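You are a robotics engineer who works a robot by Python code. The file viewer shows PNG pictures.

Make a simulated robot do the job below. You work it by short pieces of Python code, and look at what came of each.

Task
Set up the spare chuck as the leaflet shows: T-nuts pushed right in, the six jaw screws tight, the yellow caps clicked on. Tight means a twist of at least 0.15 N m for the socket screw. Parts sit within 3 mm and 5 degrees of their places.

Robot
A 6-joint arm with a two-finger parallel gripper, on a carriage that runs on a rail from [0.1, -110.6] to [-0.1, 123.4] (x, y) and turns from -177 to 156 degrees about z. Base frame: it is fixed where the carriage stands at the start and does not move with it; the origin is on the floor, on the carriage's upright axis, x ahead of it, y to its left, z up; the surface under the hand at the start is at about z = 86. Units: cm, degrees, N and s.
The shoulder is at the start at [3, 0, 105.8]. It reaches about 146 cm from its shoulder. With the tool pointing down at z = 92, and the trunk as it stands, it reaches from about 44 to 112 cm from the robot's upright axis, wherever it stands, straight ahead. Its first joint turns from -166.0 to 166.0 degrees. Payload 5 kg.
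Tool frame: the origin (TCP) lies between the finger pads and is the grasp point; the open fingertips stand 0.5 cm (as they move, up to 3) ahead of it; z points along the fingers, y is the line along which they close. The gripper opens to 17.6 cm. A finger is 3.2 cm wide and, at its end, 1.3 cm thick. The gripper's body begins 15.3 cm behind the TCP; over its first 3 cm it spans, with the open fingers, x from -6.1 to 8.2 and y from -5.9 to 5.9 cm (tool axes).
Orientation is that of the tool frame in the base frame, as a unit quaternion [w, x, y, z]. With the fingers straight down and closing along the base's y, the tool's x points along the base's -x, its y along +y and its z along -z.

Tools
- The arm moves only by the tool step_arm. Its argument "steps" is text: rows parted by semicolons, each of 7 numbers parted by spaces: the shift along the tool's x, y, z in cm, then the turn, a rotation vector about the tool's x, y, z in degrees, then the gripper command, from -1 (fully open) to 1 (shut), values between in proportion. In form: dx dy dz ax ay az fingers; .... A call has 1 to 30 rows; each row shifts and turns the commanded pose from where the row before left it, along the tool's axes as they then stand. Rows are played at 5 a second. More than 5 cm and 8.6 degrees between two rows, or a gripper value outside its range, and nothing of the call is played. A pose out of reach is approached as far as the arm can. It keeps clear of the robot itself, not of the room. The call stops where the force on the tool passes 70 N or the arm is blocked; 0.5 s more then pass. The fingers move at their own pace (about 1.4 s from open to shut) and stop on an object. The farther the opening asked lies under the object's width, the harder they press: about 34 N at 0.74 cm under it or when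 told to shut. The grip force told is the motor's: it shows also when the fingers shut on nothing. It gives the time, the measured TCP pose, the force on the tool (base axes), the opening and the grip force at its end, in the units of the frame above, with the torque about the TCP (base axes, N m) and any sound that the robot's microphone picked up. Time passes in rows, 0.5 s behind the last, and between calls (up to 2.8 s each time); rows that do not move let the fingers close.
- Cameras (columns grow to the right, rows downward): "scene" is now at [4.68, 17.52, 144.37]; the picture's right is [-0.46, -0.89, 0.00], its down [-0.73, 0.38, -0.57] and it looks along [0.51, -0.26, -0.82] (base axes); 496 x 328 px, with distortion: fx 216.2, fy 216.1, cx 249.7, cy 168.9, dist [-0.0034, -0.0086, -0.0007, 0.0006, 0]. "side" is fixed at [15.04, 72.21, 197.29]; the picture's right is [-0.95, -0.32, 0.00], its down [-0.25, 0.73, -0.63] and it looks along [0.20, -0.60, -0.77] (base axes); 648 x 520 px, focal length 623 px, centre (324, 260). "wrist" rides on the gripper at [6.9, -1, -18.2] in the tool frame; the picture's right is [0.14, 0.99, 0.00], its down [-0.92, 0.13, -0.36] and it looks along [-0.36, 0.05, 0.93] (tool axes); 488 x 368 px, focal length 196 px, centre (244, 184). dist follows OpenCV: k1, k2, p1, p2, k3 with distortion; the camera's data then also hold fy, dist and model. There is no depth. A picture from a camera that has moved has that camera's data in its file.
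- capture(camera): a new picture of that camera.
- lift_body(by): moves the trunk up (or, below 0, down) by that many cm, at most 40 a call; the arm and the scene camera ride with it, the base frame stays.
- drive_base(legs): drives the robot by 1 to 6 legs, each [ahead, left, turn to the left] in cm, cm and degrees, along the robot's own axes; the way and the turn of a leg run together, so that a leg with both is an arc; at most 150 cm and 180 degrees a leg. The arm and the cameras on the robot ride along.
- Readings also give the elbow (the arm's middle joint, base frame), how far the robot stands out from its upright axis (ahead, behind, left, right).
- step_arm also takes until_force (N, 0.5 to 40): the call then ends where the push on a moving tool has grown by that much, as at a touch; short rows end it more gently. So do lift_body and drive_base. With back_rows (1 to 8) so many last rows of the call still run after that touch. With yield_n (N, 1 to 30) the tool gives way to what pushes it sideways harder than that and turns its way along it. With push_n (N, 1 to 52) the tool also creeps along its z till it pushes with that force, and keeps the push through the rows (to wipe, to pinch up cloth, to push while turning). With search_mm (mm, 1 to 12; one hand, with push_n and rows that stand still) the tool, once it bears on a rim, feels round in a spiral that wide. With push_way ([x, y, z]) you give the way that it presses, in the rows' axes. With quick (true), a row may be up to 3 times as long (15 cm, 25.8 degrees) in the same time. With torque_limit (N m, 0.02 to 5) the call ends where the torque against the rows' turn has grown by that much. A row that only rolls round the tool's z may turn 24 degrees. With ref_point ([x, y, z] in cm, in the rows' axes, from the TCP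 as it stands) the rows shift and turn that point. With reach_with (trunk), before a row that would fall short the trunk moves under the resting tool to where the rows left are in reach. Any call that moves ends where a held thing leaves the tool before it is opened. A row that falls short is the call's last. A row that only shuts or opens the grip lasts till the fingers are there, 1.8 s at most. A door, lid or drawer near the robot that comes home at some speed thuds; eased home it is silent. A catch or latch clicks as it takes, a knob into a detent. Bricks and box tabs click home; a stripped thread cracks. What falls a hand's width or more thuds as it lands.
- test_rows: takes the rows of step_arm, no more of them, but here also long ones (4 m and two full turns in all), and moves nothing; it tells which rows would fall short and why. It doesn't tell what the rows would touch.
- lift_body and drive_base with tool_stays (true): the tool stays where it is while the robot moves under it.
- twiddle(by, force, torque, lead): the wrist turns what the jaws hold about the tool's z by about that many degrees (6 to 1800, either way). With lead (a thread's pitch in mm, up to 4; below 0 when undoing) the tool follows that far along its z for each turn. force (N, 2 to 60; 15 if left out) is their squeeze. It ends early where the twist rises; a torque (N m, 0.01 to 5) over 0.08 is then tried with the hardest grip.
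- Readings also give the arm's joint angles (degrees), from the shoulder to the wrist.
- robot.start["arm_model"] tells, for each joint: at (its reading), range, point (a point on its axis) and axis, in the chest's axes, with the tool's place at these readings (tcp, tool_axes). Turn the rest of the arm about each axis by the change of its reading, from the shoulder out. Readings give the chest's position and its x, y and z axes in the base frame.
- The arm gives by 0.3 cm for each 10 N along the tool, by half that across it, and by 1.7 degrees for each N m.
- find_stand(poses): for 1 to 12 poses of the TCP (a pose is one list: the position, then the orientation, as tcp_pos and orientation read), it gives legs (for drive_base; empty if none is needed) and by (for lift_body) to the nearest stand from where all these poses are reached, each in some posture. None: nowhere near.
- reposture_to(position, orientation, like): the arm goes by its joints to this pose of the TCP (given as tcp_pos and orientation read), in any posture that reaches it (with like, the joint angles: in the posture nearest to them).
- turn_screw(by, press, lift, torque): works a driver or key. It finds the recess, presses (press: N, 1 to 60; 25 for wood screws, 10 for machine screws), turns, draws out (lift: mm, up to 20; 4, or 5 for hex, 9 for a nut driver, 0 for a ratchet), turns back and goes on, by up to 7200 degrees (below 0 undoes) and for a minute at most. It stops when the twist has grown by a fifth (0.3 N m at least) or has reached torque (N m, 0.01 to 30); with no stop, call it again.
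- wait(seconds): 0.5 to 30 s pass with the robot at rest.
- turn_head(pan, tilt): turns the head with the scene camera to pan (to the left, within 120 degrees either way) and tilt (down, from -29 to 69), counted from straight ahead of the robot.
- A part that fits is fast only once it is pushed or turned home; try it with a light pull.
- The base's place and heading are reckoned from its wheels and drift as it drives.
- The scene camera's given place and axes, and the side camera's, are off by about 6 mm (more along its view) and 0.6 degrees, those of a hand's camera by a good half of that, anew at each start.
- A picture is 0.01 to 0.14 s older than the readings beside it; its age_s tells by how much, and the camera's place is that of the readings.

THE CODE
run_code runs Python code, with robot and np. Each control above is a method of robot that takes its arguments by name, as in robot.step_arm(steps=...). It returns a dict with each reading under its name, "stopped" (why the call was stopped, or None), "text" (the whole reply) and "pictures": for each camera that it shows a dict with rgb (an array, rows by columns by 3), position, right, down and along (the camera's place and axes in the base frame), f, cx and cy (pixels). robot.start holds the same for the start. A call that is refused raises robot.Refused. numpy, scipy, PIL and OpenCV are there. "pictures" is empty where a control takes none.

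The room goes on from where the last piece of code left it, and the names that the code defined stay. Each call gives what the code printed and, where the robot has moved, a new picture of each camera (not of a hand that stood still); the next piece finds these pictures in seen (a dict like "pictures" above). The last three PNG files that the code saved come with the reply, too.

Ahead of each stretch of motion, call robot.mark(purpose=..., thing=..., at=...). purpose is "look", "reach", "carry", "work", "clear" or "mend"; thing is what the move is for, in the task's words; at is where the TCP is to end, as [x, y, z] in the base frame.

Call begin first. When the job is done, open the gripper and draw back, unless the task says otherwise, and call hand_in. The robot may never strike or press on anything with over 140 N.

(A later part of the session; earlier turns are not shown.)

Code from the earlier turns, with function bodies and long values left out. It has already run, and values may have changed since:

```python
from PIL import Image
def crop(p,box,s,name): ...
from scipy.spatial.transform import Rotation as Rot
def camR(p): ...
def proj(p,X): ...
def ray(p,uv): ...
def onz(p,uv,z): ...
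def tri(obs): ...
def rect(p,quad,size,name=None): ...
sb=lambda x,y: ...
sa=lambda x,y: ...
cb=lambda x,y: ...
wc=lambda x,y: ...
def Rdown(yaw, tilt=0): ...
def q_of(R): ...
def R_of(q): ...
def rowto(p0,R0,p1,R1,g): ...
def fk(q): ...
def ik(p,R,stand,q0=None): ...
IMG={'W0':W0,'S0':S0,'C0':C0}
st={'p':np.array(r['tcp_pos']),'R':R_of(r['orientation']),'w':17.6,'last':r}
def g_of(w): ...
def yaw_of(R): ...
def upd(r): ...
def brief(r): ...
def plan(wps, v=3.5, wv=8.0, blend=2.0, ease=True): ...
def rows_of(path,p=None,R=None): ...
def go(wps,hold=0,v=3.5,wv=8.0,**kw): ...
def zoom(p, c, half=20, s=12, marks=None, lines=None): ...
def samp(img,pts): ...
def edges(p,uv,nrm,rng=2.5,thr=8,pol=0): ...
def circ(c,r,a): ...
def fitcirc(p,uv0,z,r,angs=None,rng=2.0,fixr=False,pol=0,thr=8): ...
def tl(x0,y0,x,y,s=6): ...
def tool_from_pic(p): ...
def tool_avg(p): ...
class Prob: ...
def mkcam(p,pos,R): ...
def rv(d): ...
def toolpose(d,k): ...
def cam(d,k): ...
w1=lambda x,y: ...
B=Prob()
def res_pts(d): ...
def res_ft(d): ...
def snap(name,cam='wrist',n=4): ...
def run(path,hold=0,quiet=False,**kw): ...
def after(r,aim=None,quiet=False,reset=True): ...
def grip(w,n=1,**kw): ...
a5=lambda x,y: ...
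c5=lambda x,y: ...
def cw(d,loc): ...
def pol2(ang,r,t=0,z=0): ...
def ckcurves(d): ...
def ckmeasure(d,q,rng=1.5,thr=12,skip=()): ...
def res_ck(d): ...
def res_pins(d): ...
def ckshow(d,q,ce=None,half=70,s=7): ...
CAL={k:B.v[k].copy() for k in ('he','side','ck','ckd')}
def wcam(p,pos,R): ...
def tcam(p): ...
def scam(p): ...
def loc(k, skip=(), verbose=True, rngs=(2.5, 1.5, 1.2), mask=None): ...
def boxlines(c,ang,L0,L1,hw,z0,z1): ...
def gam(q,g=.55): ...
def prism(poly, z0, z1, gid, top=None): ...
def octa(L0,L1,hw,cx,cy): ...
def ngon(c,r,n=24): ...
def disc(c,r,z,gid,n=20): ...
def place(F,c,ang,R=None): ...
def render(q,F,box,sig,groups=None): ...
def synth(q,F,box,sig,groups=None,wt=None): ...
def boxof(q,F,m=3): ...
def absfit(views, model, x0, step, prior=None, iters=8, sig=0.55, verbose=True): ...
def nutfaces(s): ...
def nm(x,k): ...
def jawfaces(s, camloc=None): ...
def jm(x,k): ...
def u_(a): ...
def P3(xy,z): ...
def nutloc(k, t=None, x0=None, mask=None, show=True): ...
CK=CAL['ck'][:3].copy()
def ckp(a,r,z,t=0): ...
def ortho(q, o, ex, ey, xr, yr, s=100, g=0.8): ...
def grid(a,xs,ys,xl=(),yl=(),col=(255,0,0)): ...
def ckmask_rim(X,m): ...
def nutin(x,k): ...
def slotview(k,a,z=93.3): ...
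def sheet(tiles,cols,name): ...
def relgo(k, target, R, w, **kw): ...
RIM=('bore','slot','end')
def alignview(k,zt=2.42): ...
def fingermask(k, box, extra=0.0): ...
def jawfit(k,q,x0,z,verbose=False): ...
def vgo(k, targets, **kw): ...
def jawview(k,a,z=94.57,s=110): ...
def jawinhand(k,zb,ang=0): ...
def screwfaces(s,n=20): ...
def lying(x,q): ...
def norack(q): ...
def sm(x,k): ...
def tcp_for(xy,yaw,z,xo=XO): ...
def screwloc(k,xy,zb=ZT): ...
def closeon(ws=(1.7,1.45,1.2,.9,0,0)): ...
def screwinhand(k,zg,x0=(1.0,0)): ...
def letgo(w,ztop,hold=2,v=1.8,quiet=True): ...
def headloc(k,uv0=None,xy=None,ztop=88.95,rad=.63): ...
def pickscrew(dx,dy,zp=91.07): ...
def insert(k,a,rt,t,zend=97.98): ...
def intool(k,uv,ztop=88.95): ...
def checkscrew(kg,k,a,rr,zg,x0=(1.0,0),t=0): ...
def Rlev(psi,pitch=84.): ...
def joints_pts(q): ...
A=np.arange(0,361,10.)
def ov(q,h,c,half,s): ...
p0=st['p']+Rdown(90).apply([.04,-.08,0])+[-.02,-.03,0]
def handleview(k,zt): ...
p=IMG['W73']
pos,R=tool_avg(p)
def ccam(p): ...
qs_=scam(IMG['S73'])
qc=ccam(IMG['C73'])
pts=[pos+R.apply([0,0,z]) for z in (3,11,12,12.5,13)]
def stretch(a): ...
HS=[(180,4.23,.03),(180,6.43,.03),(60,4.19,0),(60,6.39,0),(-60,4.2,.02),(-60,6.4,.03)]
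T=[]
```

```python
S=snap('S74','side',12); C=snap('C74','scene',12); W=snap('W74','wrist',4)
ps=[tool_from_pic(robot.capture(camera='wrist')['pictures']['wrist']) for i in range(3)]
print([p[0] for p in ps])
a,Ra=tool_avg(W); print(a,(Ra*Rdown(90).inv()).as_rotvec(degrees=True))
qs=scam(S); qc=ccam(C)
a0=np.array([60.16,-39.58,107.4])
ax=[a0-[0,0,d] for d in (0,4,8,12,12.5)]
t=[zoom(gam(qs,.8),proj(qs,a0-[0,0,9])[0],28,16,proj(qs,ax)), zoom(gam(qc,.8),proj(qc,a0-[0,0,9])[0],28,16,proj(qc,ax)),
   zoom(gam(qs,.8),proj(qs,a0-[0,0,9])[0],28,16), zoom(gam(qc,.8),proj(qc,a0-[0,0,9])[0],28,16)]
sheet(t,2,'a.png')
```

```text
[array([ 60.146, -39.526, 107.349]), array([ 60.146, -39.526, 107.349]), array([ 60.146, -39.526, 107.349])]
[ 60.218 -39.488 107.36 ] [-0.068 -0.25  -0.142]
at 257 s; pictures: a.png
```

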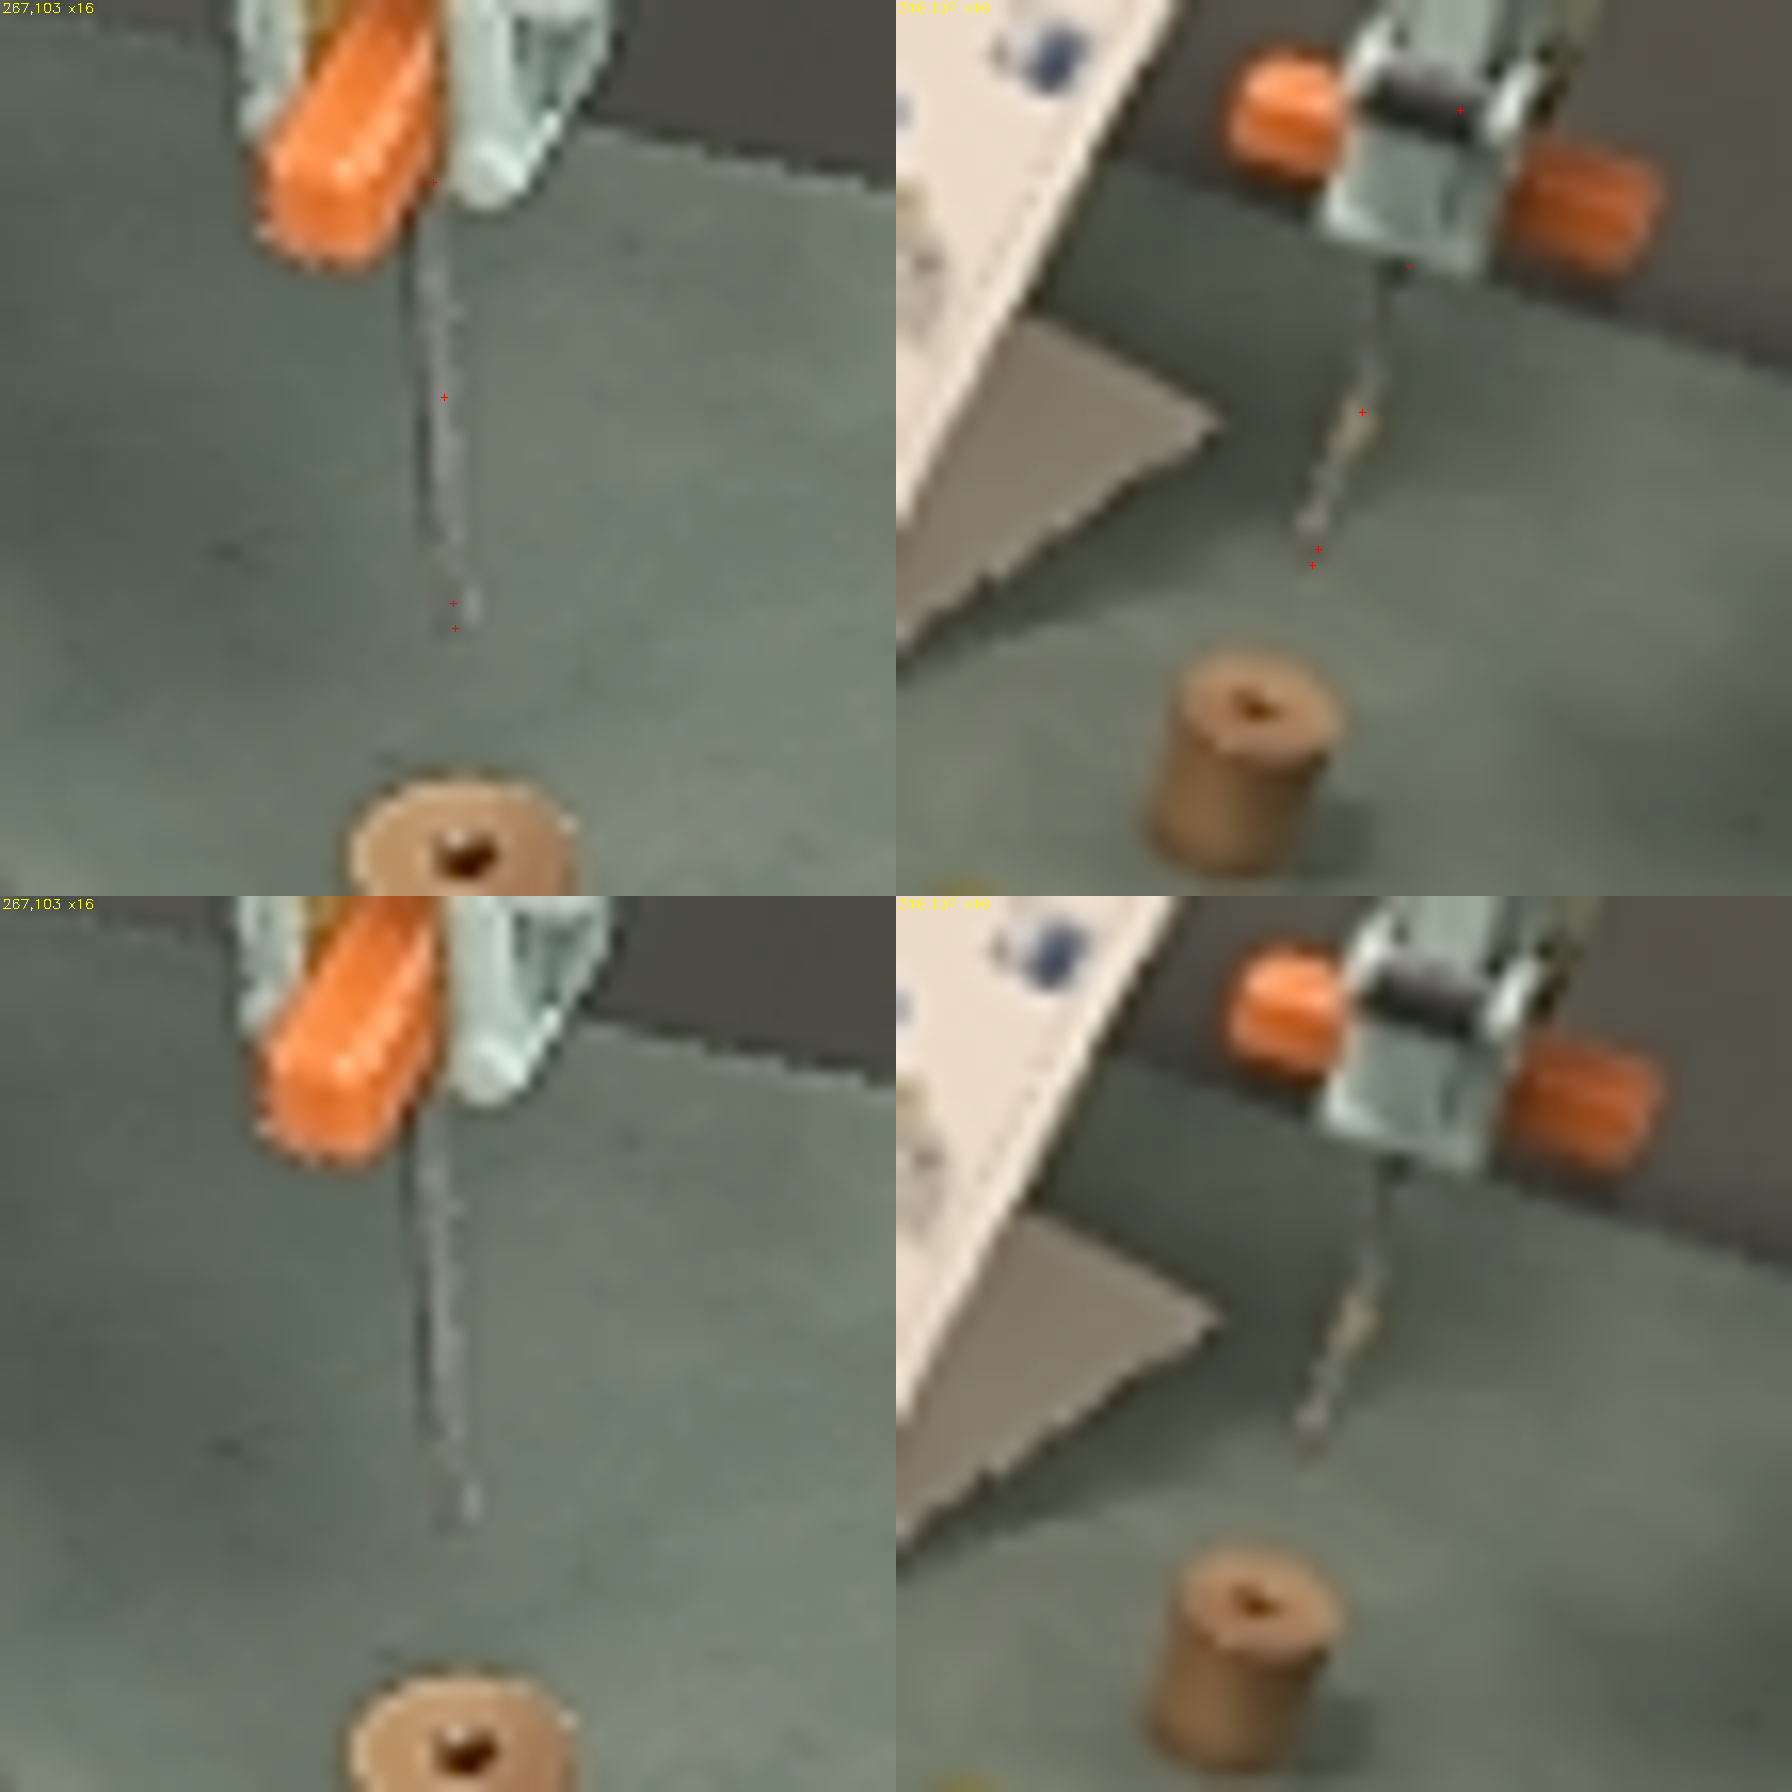

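```python
KL=12.35
h=ckp(*HS[5][:2],95.9,HS[5][2]); print(h)
tg=h+[-.05,0,KL+1.2]
robot.mark(purpose='carry',thing='hex key to the first jaw screw',at=[float(x) for x in tg])
r=go([((58.2,-35.0,110.4),None,None),(tg+[.3,-1.2,.9],None,None),(tg,None,None,1.5)],v=3.2,hold=1)
W=snap('W75');S=snap('S75','side',8);C=snap('C75','scene',8)
loc('W75',skip=RIM)
qs=scam(S); qc=ccam(C); a0,Ra=W['T']
ax=[a0+Ra.apply([0,0,d]) for d in (4,8,KL)]+[h]
t=[zoom(gam(qs,.8),proj(qs,h+[0,0,2])[0],24,18,proj(qs,ax)), zoom(gam(qc,.8),proj(qc,h+[0,0,2])[0],24,18,proj(qc,ax)),
   zoom(gam(qs,.8),proj(qs,h+[0,0,2])[0],24,18), ckshow(CAL,W['q'],W['ce'],60,7)]
sheet(t,2,'a.png')
```

```text
[ 51.336 -15.075  95.9  ]
t 259.5 p [51.28, -15.0, 109.21] yaw 89.84 z [0.001, 0.001, -1.0] F [0.1, 1.0, -1.7] M [-0.01, 0.01, -0.01] w 1.8 gf 30.8 stop None
   | joints allow a turn about the tool's z of: [210.0, -120.0]
   aim [ 51.29 -15.07 109.45] err [-0.01  0.07 -0.24] [-0.04  0.03 -0.14] [ 0.08 -0.08 -0.16] [ 0.07 -0.03 -0.12]
W75 pose [ 51.396 -15.06  109.204] e [ 0.135 -0.037 -0.055 -0.013 -0.01  -0.001] n 50 med 0.11 vs cmd [ 0.11   0.014 -0.246] [ 0.063 -0.063 -0.14 ]
at 260 s; pictures: scene, wrist, side, a.png
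```

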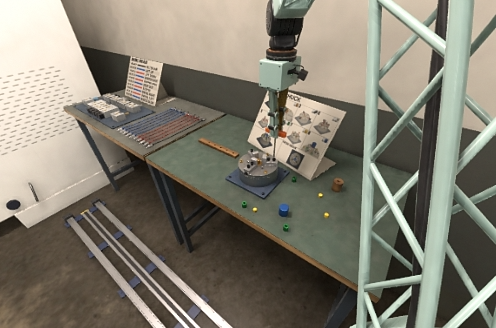

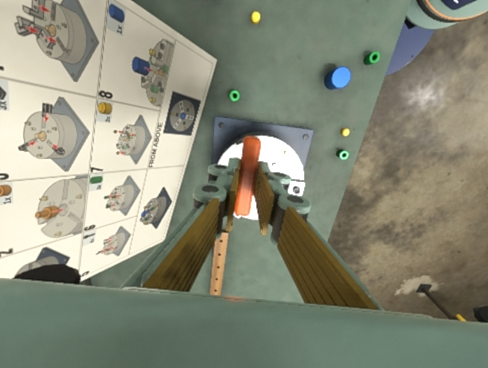

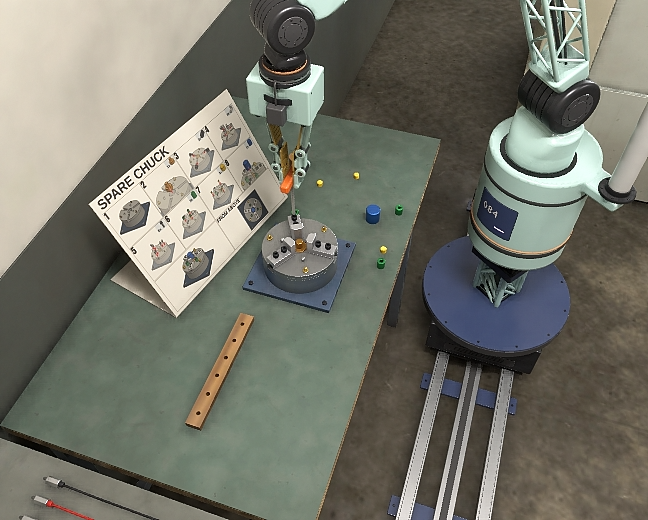

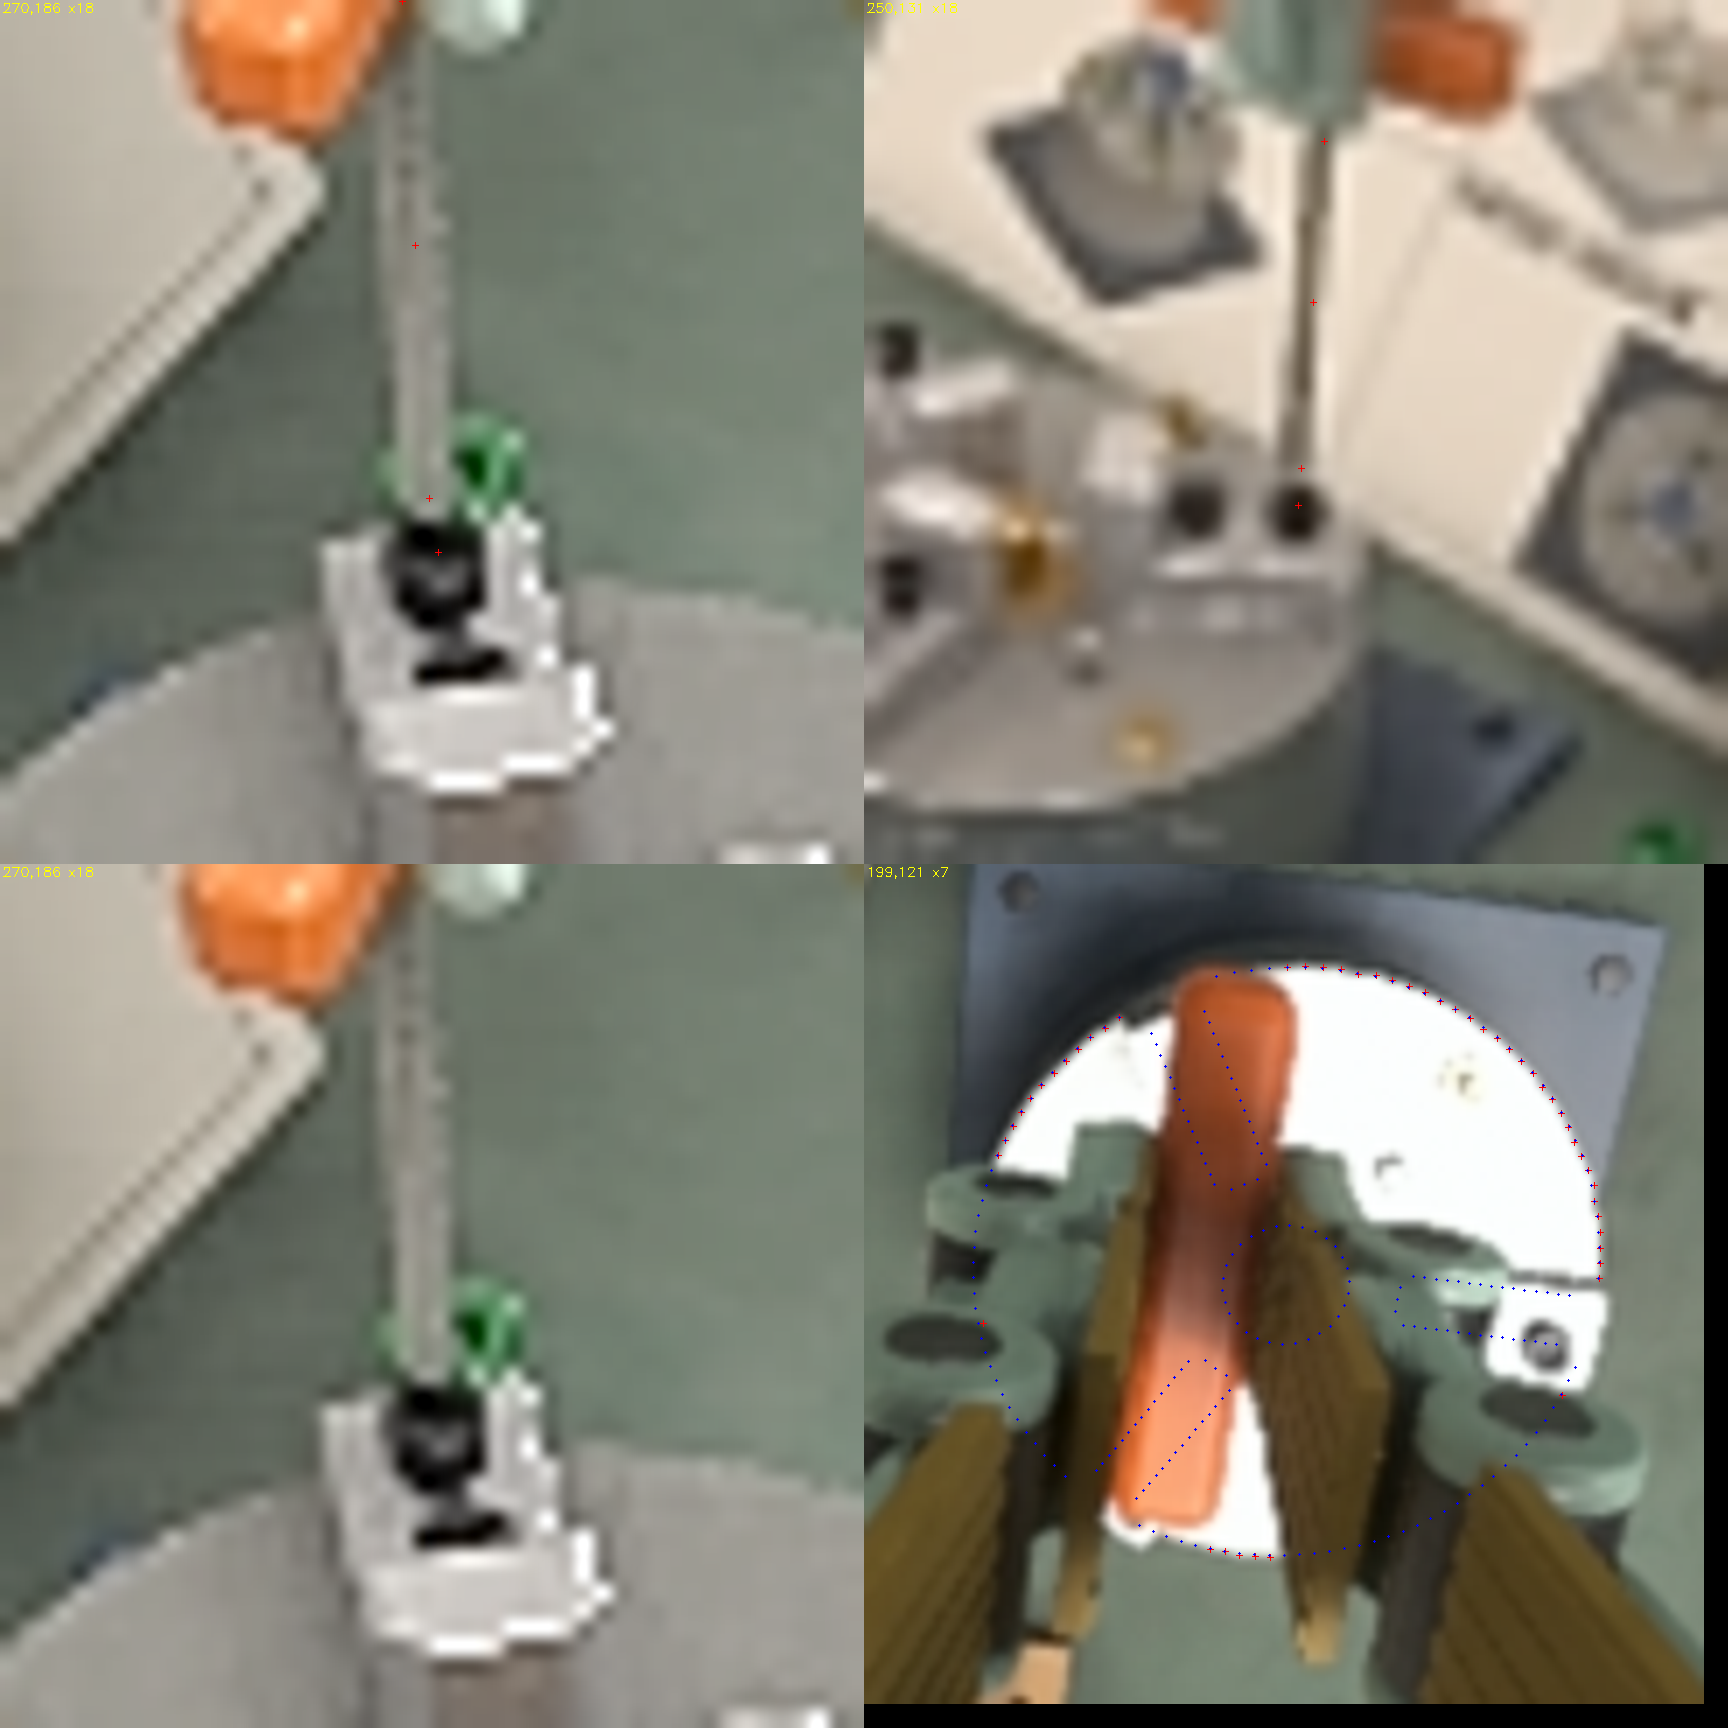

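```python
def lineprof(q,A,B,n=12,half=4):
    # mean cross profile along the projected segment; offsets in cm toward the picture's right
    a,b=proj(q,[A,B]); d=(b-a)/np.linalg.norm(b-a); nn=np.array([d[1],-d[0]]); nn*=np.sign(nn[0])
    s=np.arange(-half,half+.01,.25); img=q['rgb'].astype(np.float32)
    P=a+(b-a)*np.linspace(0,1,n)[:,None]
    pr=samp(img,P[:,None,:]+s[None,:,None]*nn).mean(0)
    dist=np.dot((np.array(A)+B)/2-q['position'],q['along']); return s*dist/q['f'],pr
for d0,d1 in ((4.3,6),(6,8),(8,10),(10,11.3)):
    s,pr=lineprof(qc,a0+Ra.apply([0,0,d0]),a0+Ra.apply([0,0,d1]),half=3); g=pr.mean(1); bg=np.linspace(g[0],g[-1],len(g)); w=np.clip(bg-g,0,None); w=np.clip(w-.2*w.max(),0,None); print('scene',d0,d1,(w*s).sum()/w.sum())
for d0,d1 in ((6,8),(8,10),(10,11.3)):
    s,pr=lineprof(qs,a0+Ra.apply([0,0,d0]),a0+Ra.apply([0,0,d1]),half=3.5); g=pr[:,0]-pr[:,1]; bg=np.linspace(g[0],g[-1],len(g)); w=np.clip(g-bg,0,None); w=np.clip(w-.2*w.max(),0,None); print('side',d0,d1,(w*s).sum()/w.sum())
print(qc['right'],qc['along'],qc['position'],qs['right'])
hs=[ckp(a,r_,95.9,t_) for a,r_,t_ in HS]
L=[proj(qc,circ(x,.63,np.arange(0,361,20.))) for x in hs]+[proj(qc,circ(x-[0,0,.8],.63,np.arange(0,361,20.))) for x in hs]+[proj(qc,circ(P3(CK,93.215),8.25,np.arange(0,361,5.)))]
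L2=[proj(qs,circ(x,.63,np.arange(0,361,20.))) for x in hs]+[proj(qs,circ(P3(CK,93.215),8.25,np.arange(0,361,5.)))]
sheet([zoom(gam(qc,.8),proj(qc,P3(CK,95))[0],26,18,None,L),zoom(gam(qs,.8),proj(qs,P3(CK,95))[0],42,11,None,L2)],2,'a.png')
```

```text
scene 4.3 6 -0.12694307057066836
scene 6 8 -0.1359634543671469
scene 8 10 -0.16713127579404116
scene 10 11.3 -0.1751268084595135
side 6 8 -0.036597771059199584
side 8 10 -0.039790649830529205
side 10 11.3 -0.02188937535592312
[ 0.601 -0.799 -0.014] [ 0.622  0.478 -0.621] [-10.586 -50.195 146.867] [-0.948 -0.319 -0.001]
at 260 s; pictures: a.png
```

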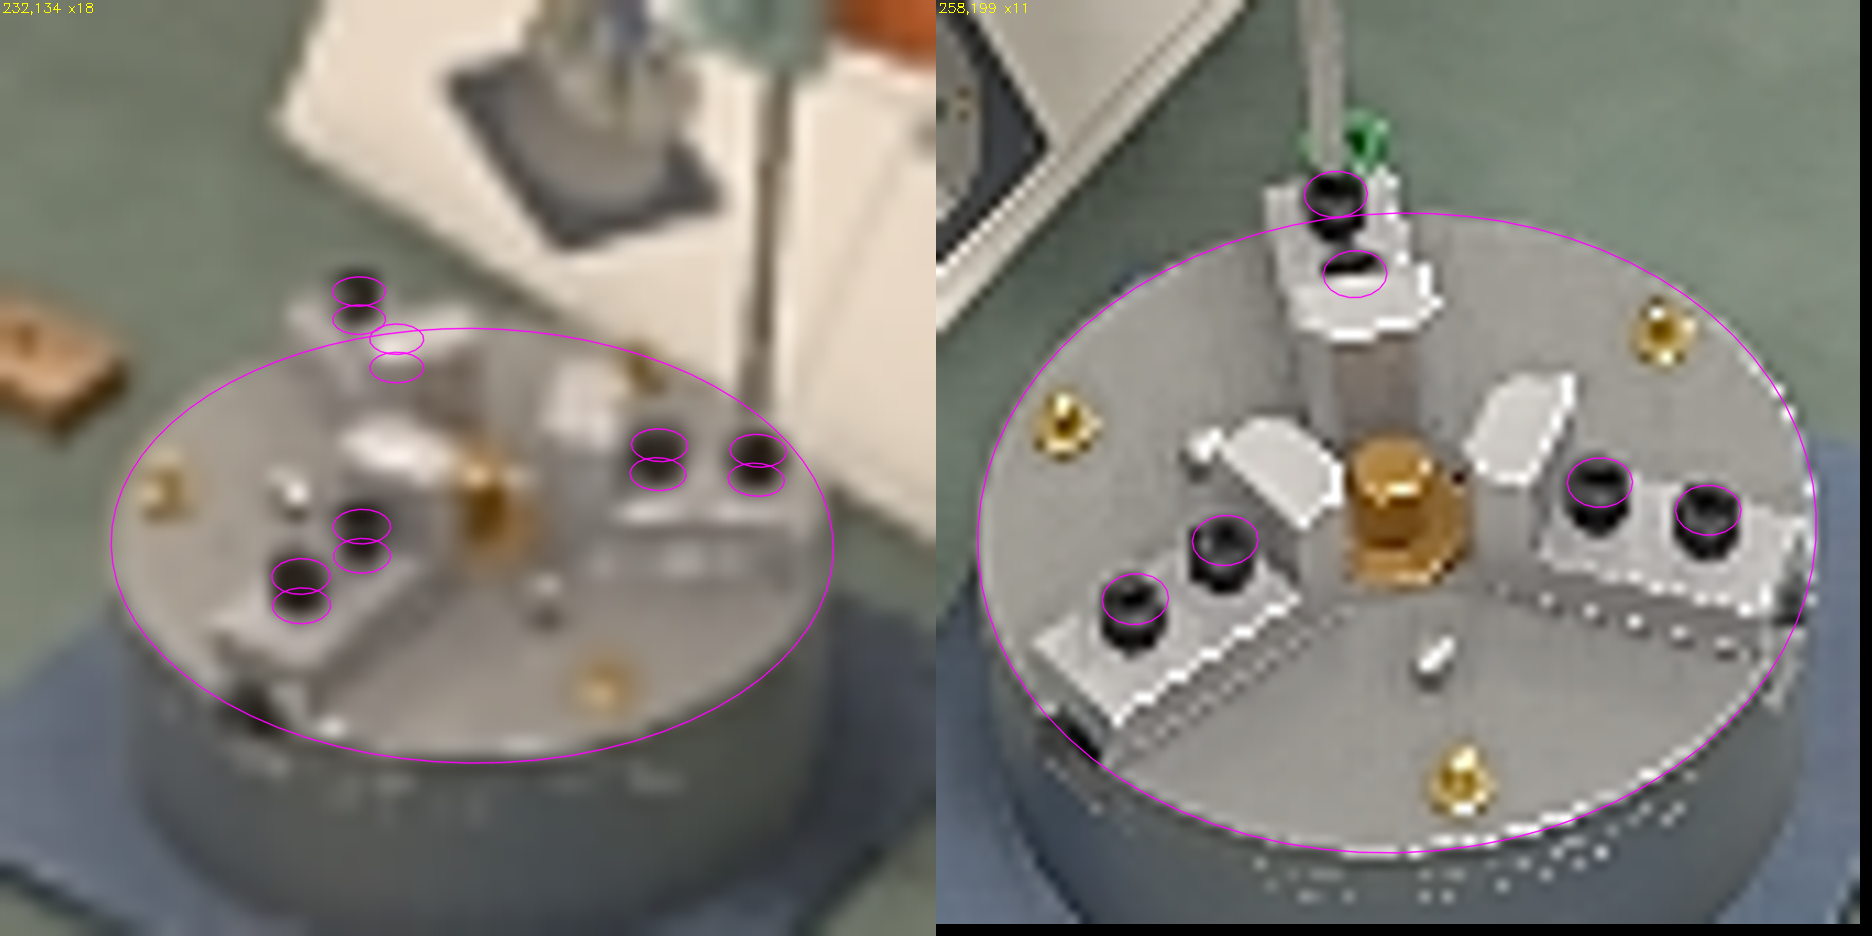

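```python
def tipmeas(kn,h,show=True):
    S=snap('S%d'%kn,'side',8);C=snap('C%d'%kn,'scene',8); W=snap('W%d'%kn); qs=scam(S); qc=ccam(C); a0,Ra=loc('W%d'%kn,skip=RIM)
    tp=a0+Ra.apply([TO[0],TO[1],KL]); print('tip',tp,'tip-head',tp-h)
    ax=[a0+Ra.apply([TO[0],TO[1],d]) for d in (4,8,KL)]+[h]
    t=[zoom(gam(qs,.8),proj(qs,h+[0,0,2])[0],24,18,proj(qs,ax)), zoom(gam(qc,.8),proj(qc,h+[0,0,2])[0],24,18,proj(qc,ax))]
    sheet(t,2,'a.png'); return tp
TO=np.array([-.18,.03])
tg=st['p']+[-.04,-.21,-.38]
robot.mark(purpose='work',thing='first jaw screw, with the hex key',at=[float(x) for x in tg])
r=go([(tg,None,None)],v=.25,hold=1)
tipmeas(76,h)
```

```text
t 260.3 p [51.23, -15.24, 108.86] yaw 90.00 z [0.003, 0.003, -1.0] F [-0.3, 0.7, -0.8] M [0.01, -0.03, -0.01] w 1.8 gf 31.2 stop None
   | joints allow a turn about the tool's z of: [210.0, -120.0]
   aim [ 51.25 -15.28 109.07] err [-0.02  0.04 -0.21] [ 0.13 -0.03 -0.14] [ 0.16 -0.16  0.  ] [ 0.19 -0.27 -0.05]
W76 pose [ 51.33  -15.286 108.868] e [ 0.029 -0.011 -0.026 -0.003 -0.002 -0.001] n 51 med 0.12 vs cmd [ 0.084 -0.001 -0.202] [ 0.171 -0.22  -0.025]
tip [ 51.348 -15.069  96.518] tip-head [0.012 0.006 0.618]
at 260 s; pictures: scene, wrist, side, a.png
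```

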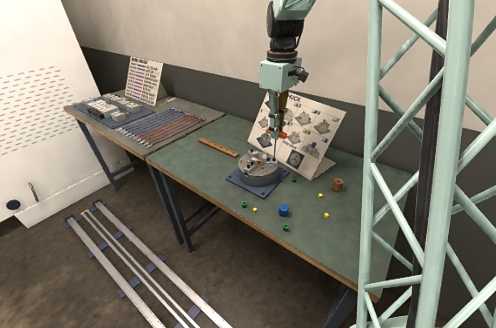

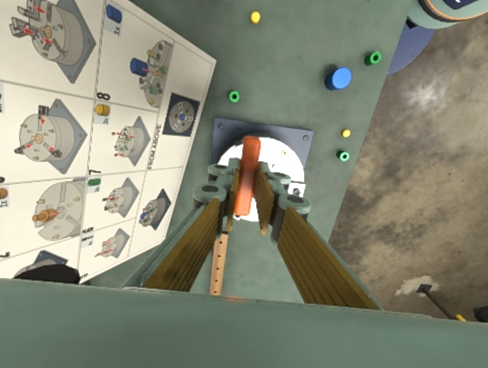

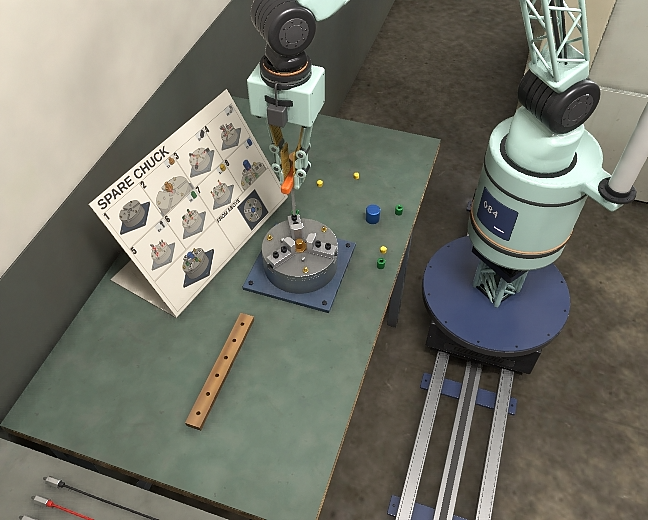

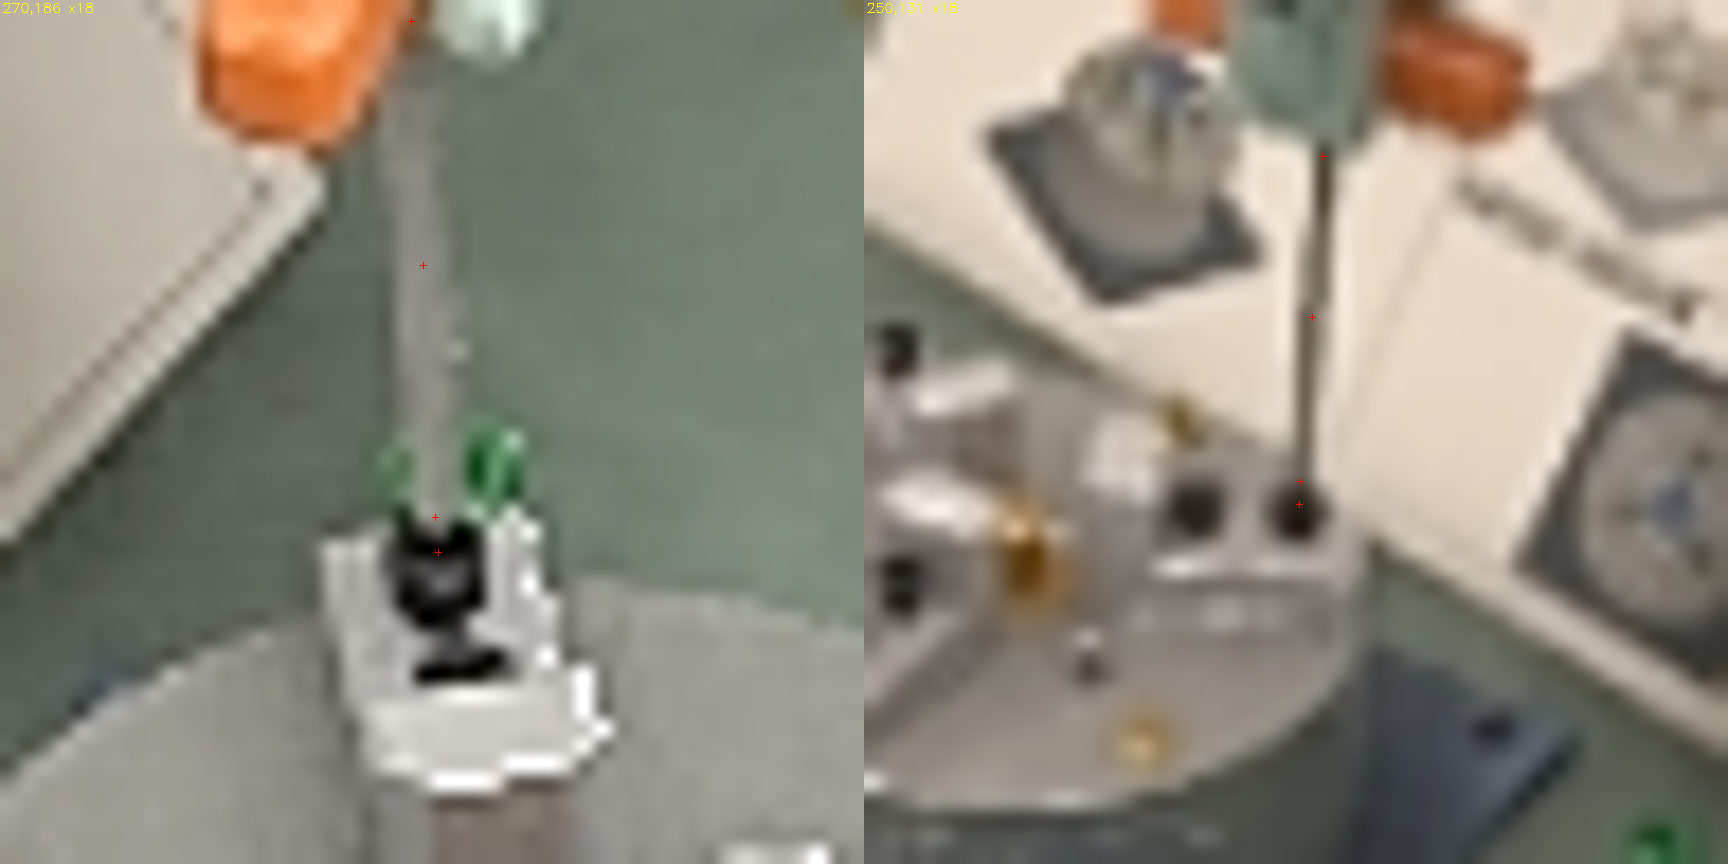

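```python
r=robot.turn_screw(by=2400,press=10,lift=5,torque=0.25)
print(r['text']); after(r,quiet=True); print(st['p'],(st['R']*Rdown(yaw_of(st['R'])).inv()).as_rotvec(degrees=True),yaw_of(st['R']))
print([k for k in r if k not in('text','pictures')])
tipmeas(77,h)
```

```text
clock: 324.9
tcp_pos: [51.42, -15.4, 108.26]
orientation: [-0.006, 0.743, 0.669, 0.002]
wrist_force: [-0.9, -0.4, 0.1]
moment: [0.01, 0.02, 0.02]
width: 1.8
grasp_force: 31.1
joint angles: [11.0, 21.3, 0.0, 103.4, 0.9, 55.1, 139.4]
elbow: [21.92, -44.09, 164.82]
trunk travel left (down, up): [-2.5, 32.5]
robot x, y, heading: [0.58, -66.01, 54.8]
stands out: [181.3, 63.0, 133.6, 50.0]
chest position: [0.13, -66.0, 105.78]
chest axes: [[0.576, 0.8175, 0.0], [-0.8175, 0.576, 0.0], [0.0, 0.0, 1.0]]
head pan, tilt: [-18.1, 38.1]
turned: 875.0
[ 51.362 -15.39  108.292] [0.64  0.295 0.002] -96.01851000656576
['stopped', 'clock', 'tcp_pos', 'orientation', 'wrist_force', 'moment', 'width', 'grasp_force', 'joint angles', 'elbow', 'trunk travel left (down, up)', 'robot x, y, heading', 'stands out', 'chest position', 'chest axes', 'head pan, tilt', 'turned']
W77 pose [ 51.523 -15.311 108.327] e [ 0.161  0.079  0.035  0.008 -0.001 -0.004] n 94 med 0.12 vs cmd [0.161 0.079 0.035] [ 0.008 -0.001 -0.004]
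tip [ 51.471 -15.353  95.976] tip-head [ 0.135 -0.279  0.076]
at 325 s; pictures: scene, wrist, side, a.png
```

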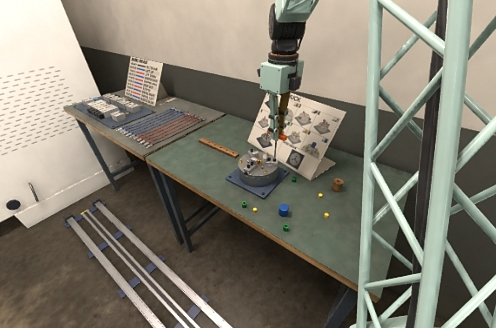

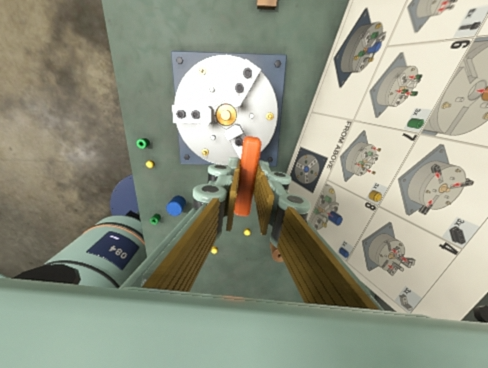

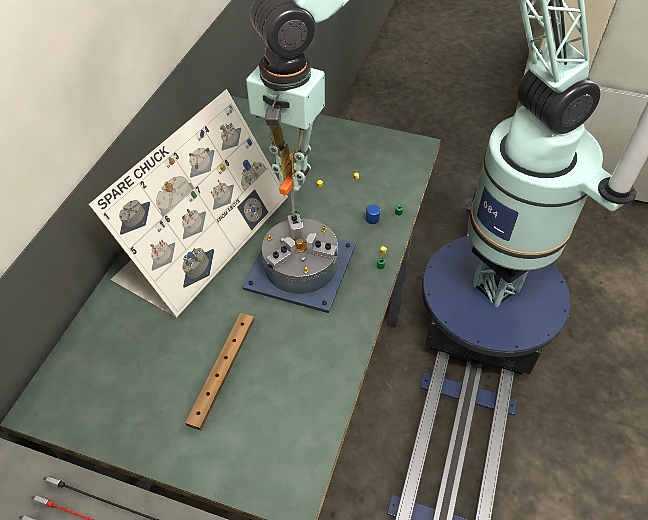

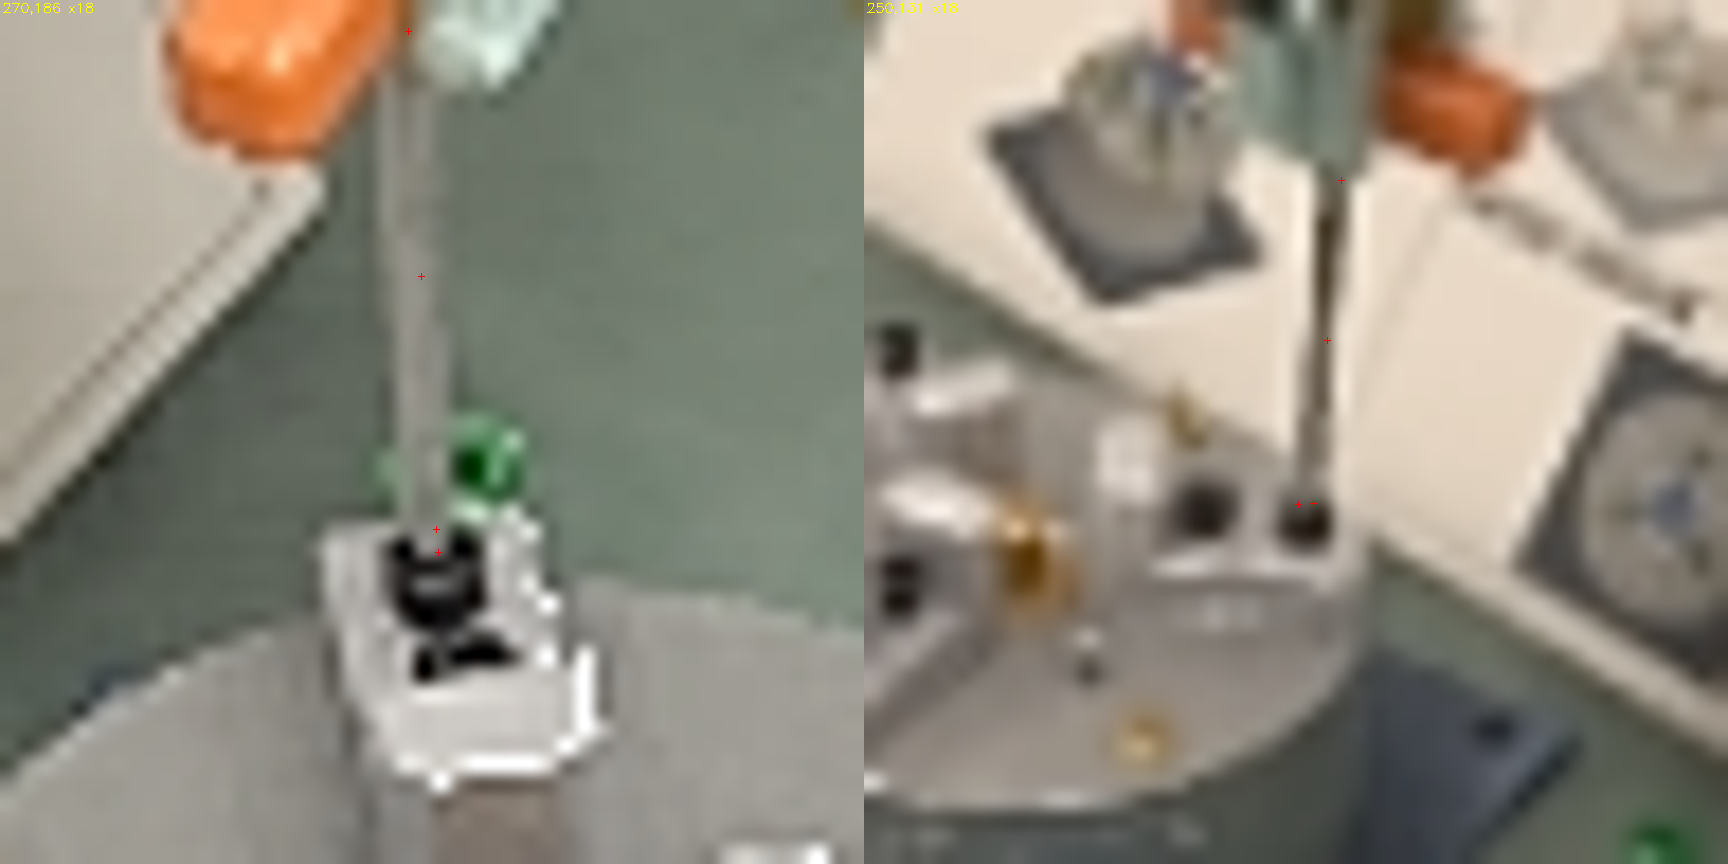

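```python
print(r['stopped'])
q1=scam(IMG['S76']); q2=scam(IMG['S77'])
c=proj(q1,ckp(-60,4.5,95.5))[0]
t=[zoom(gam(q1,.9),c,18,22),zoom(gam(q2,.9),c,18,22)]
W=IMG['W77']; c=proj(W['q'],ckp(0,0,95.5))[0]
L=[proj(W['q'],circ(P3(CK,96.8),rr,np.arange(0,361,5.))) for rr in (1.72,3.3)]
t+=[zoom(W['q'],c,33,12,None,L),zoom(W['q'],c,33,12)]
sheet(t,2,'a.png')
sheet([jawview('W77',a,96.8,80) for a in (180,60,-60)],3,'b.png')
```

```text
None
at 325 s; pictures: a.png, b.png
```

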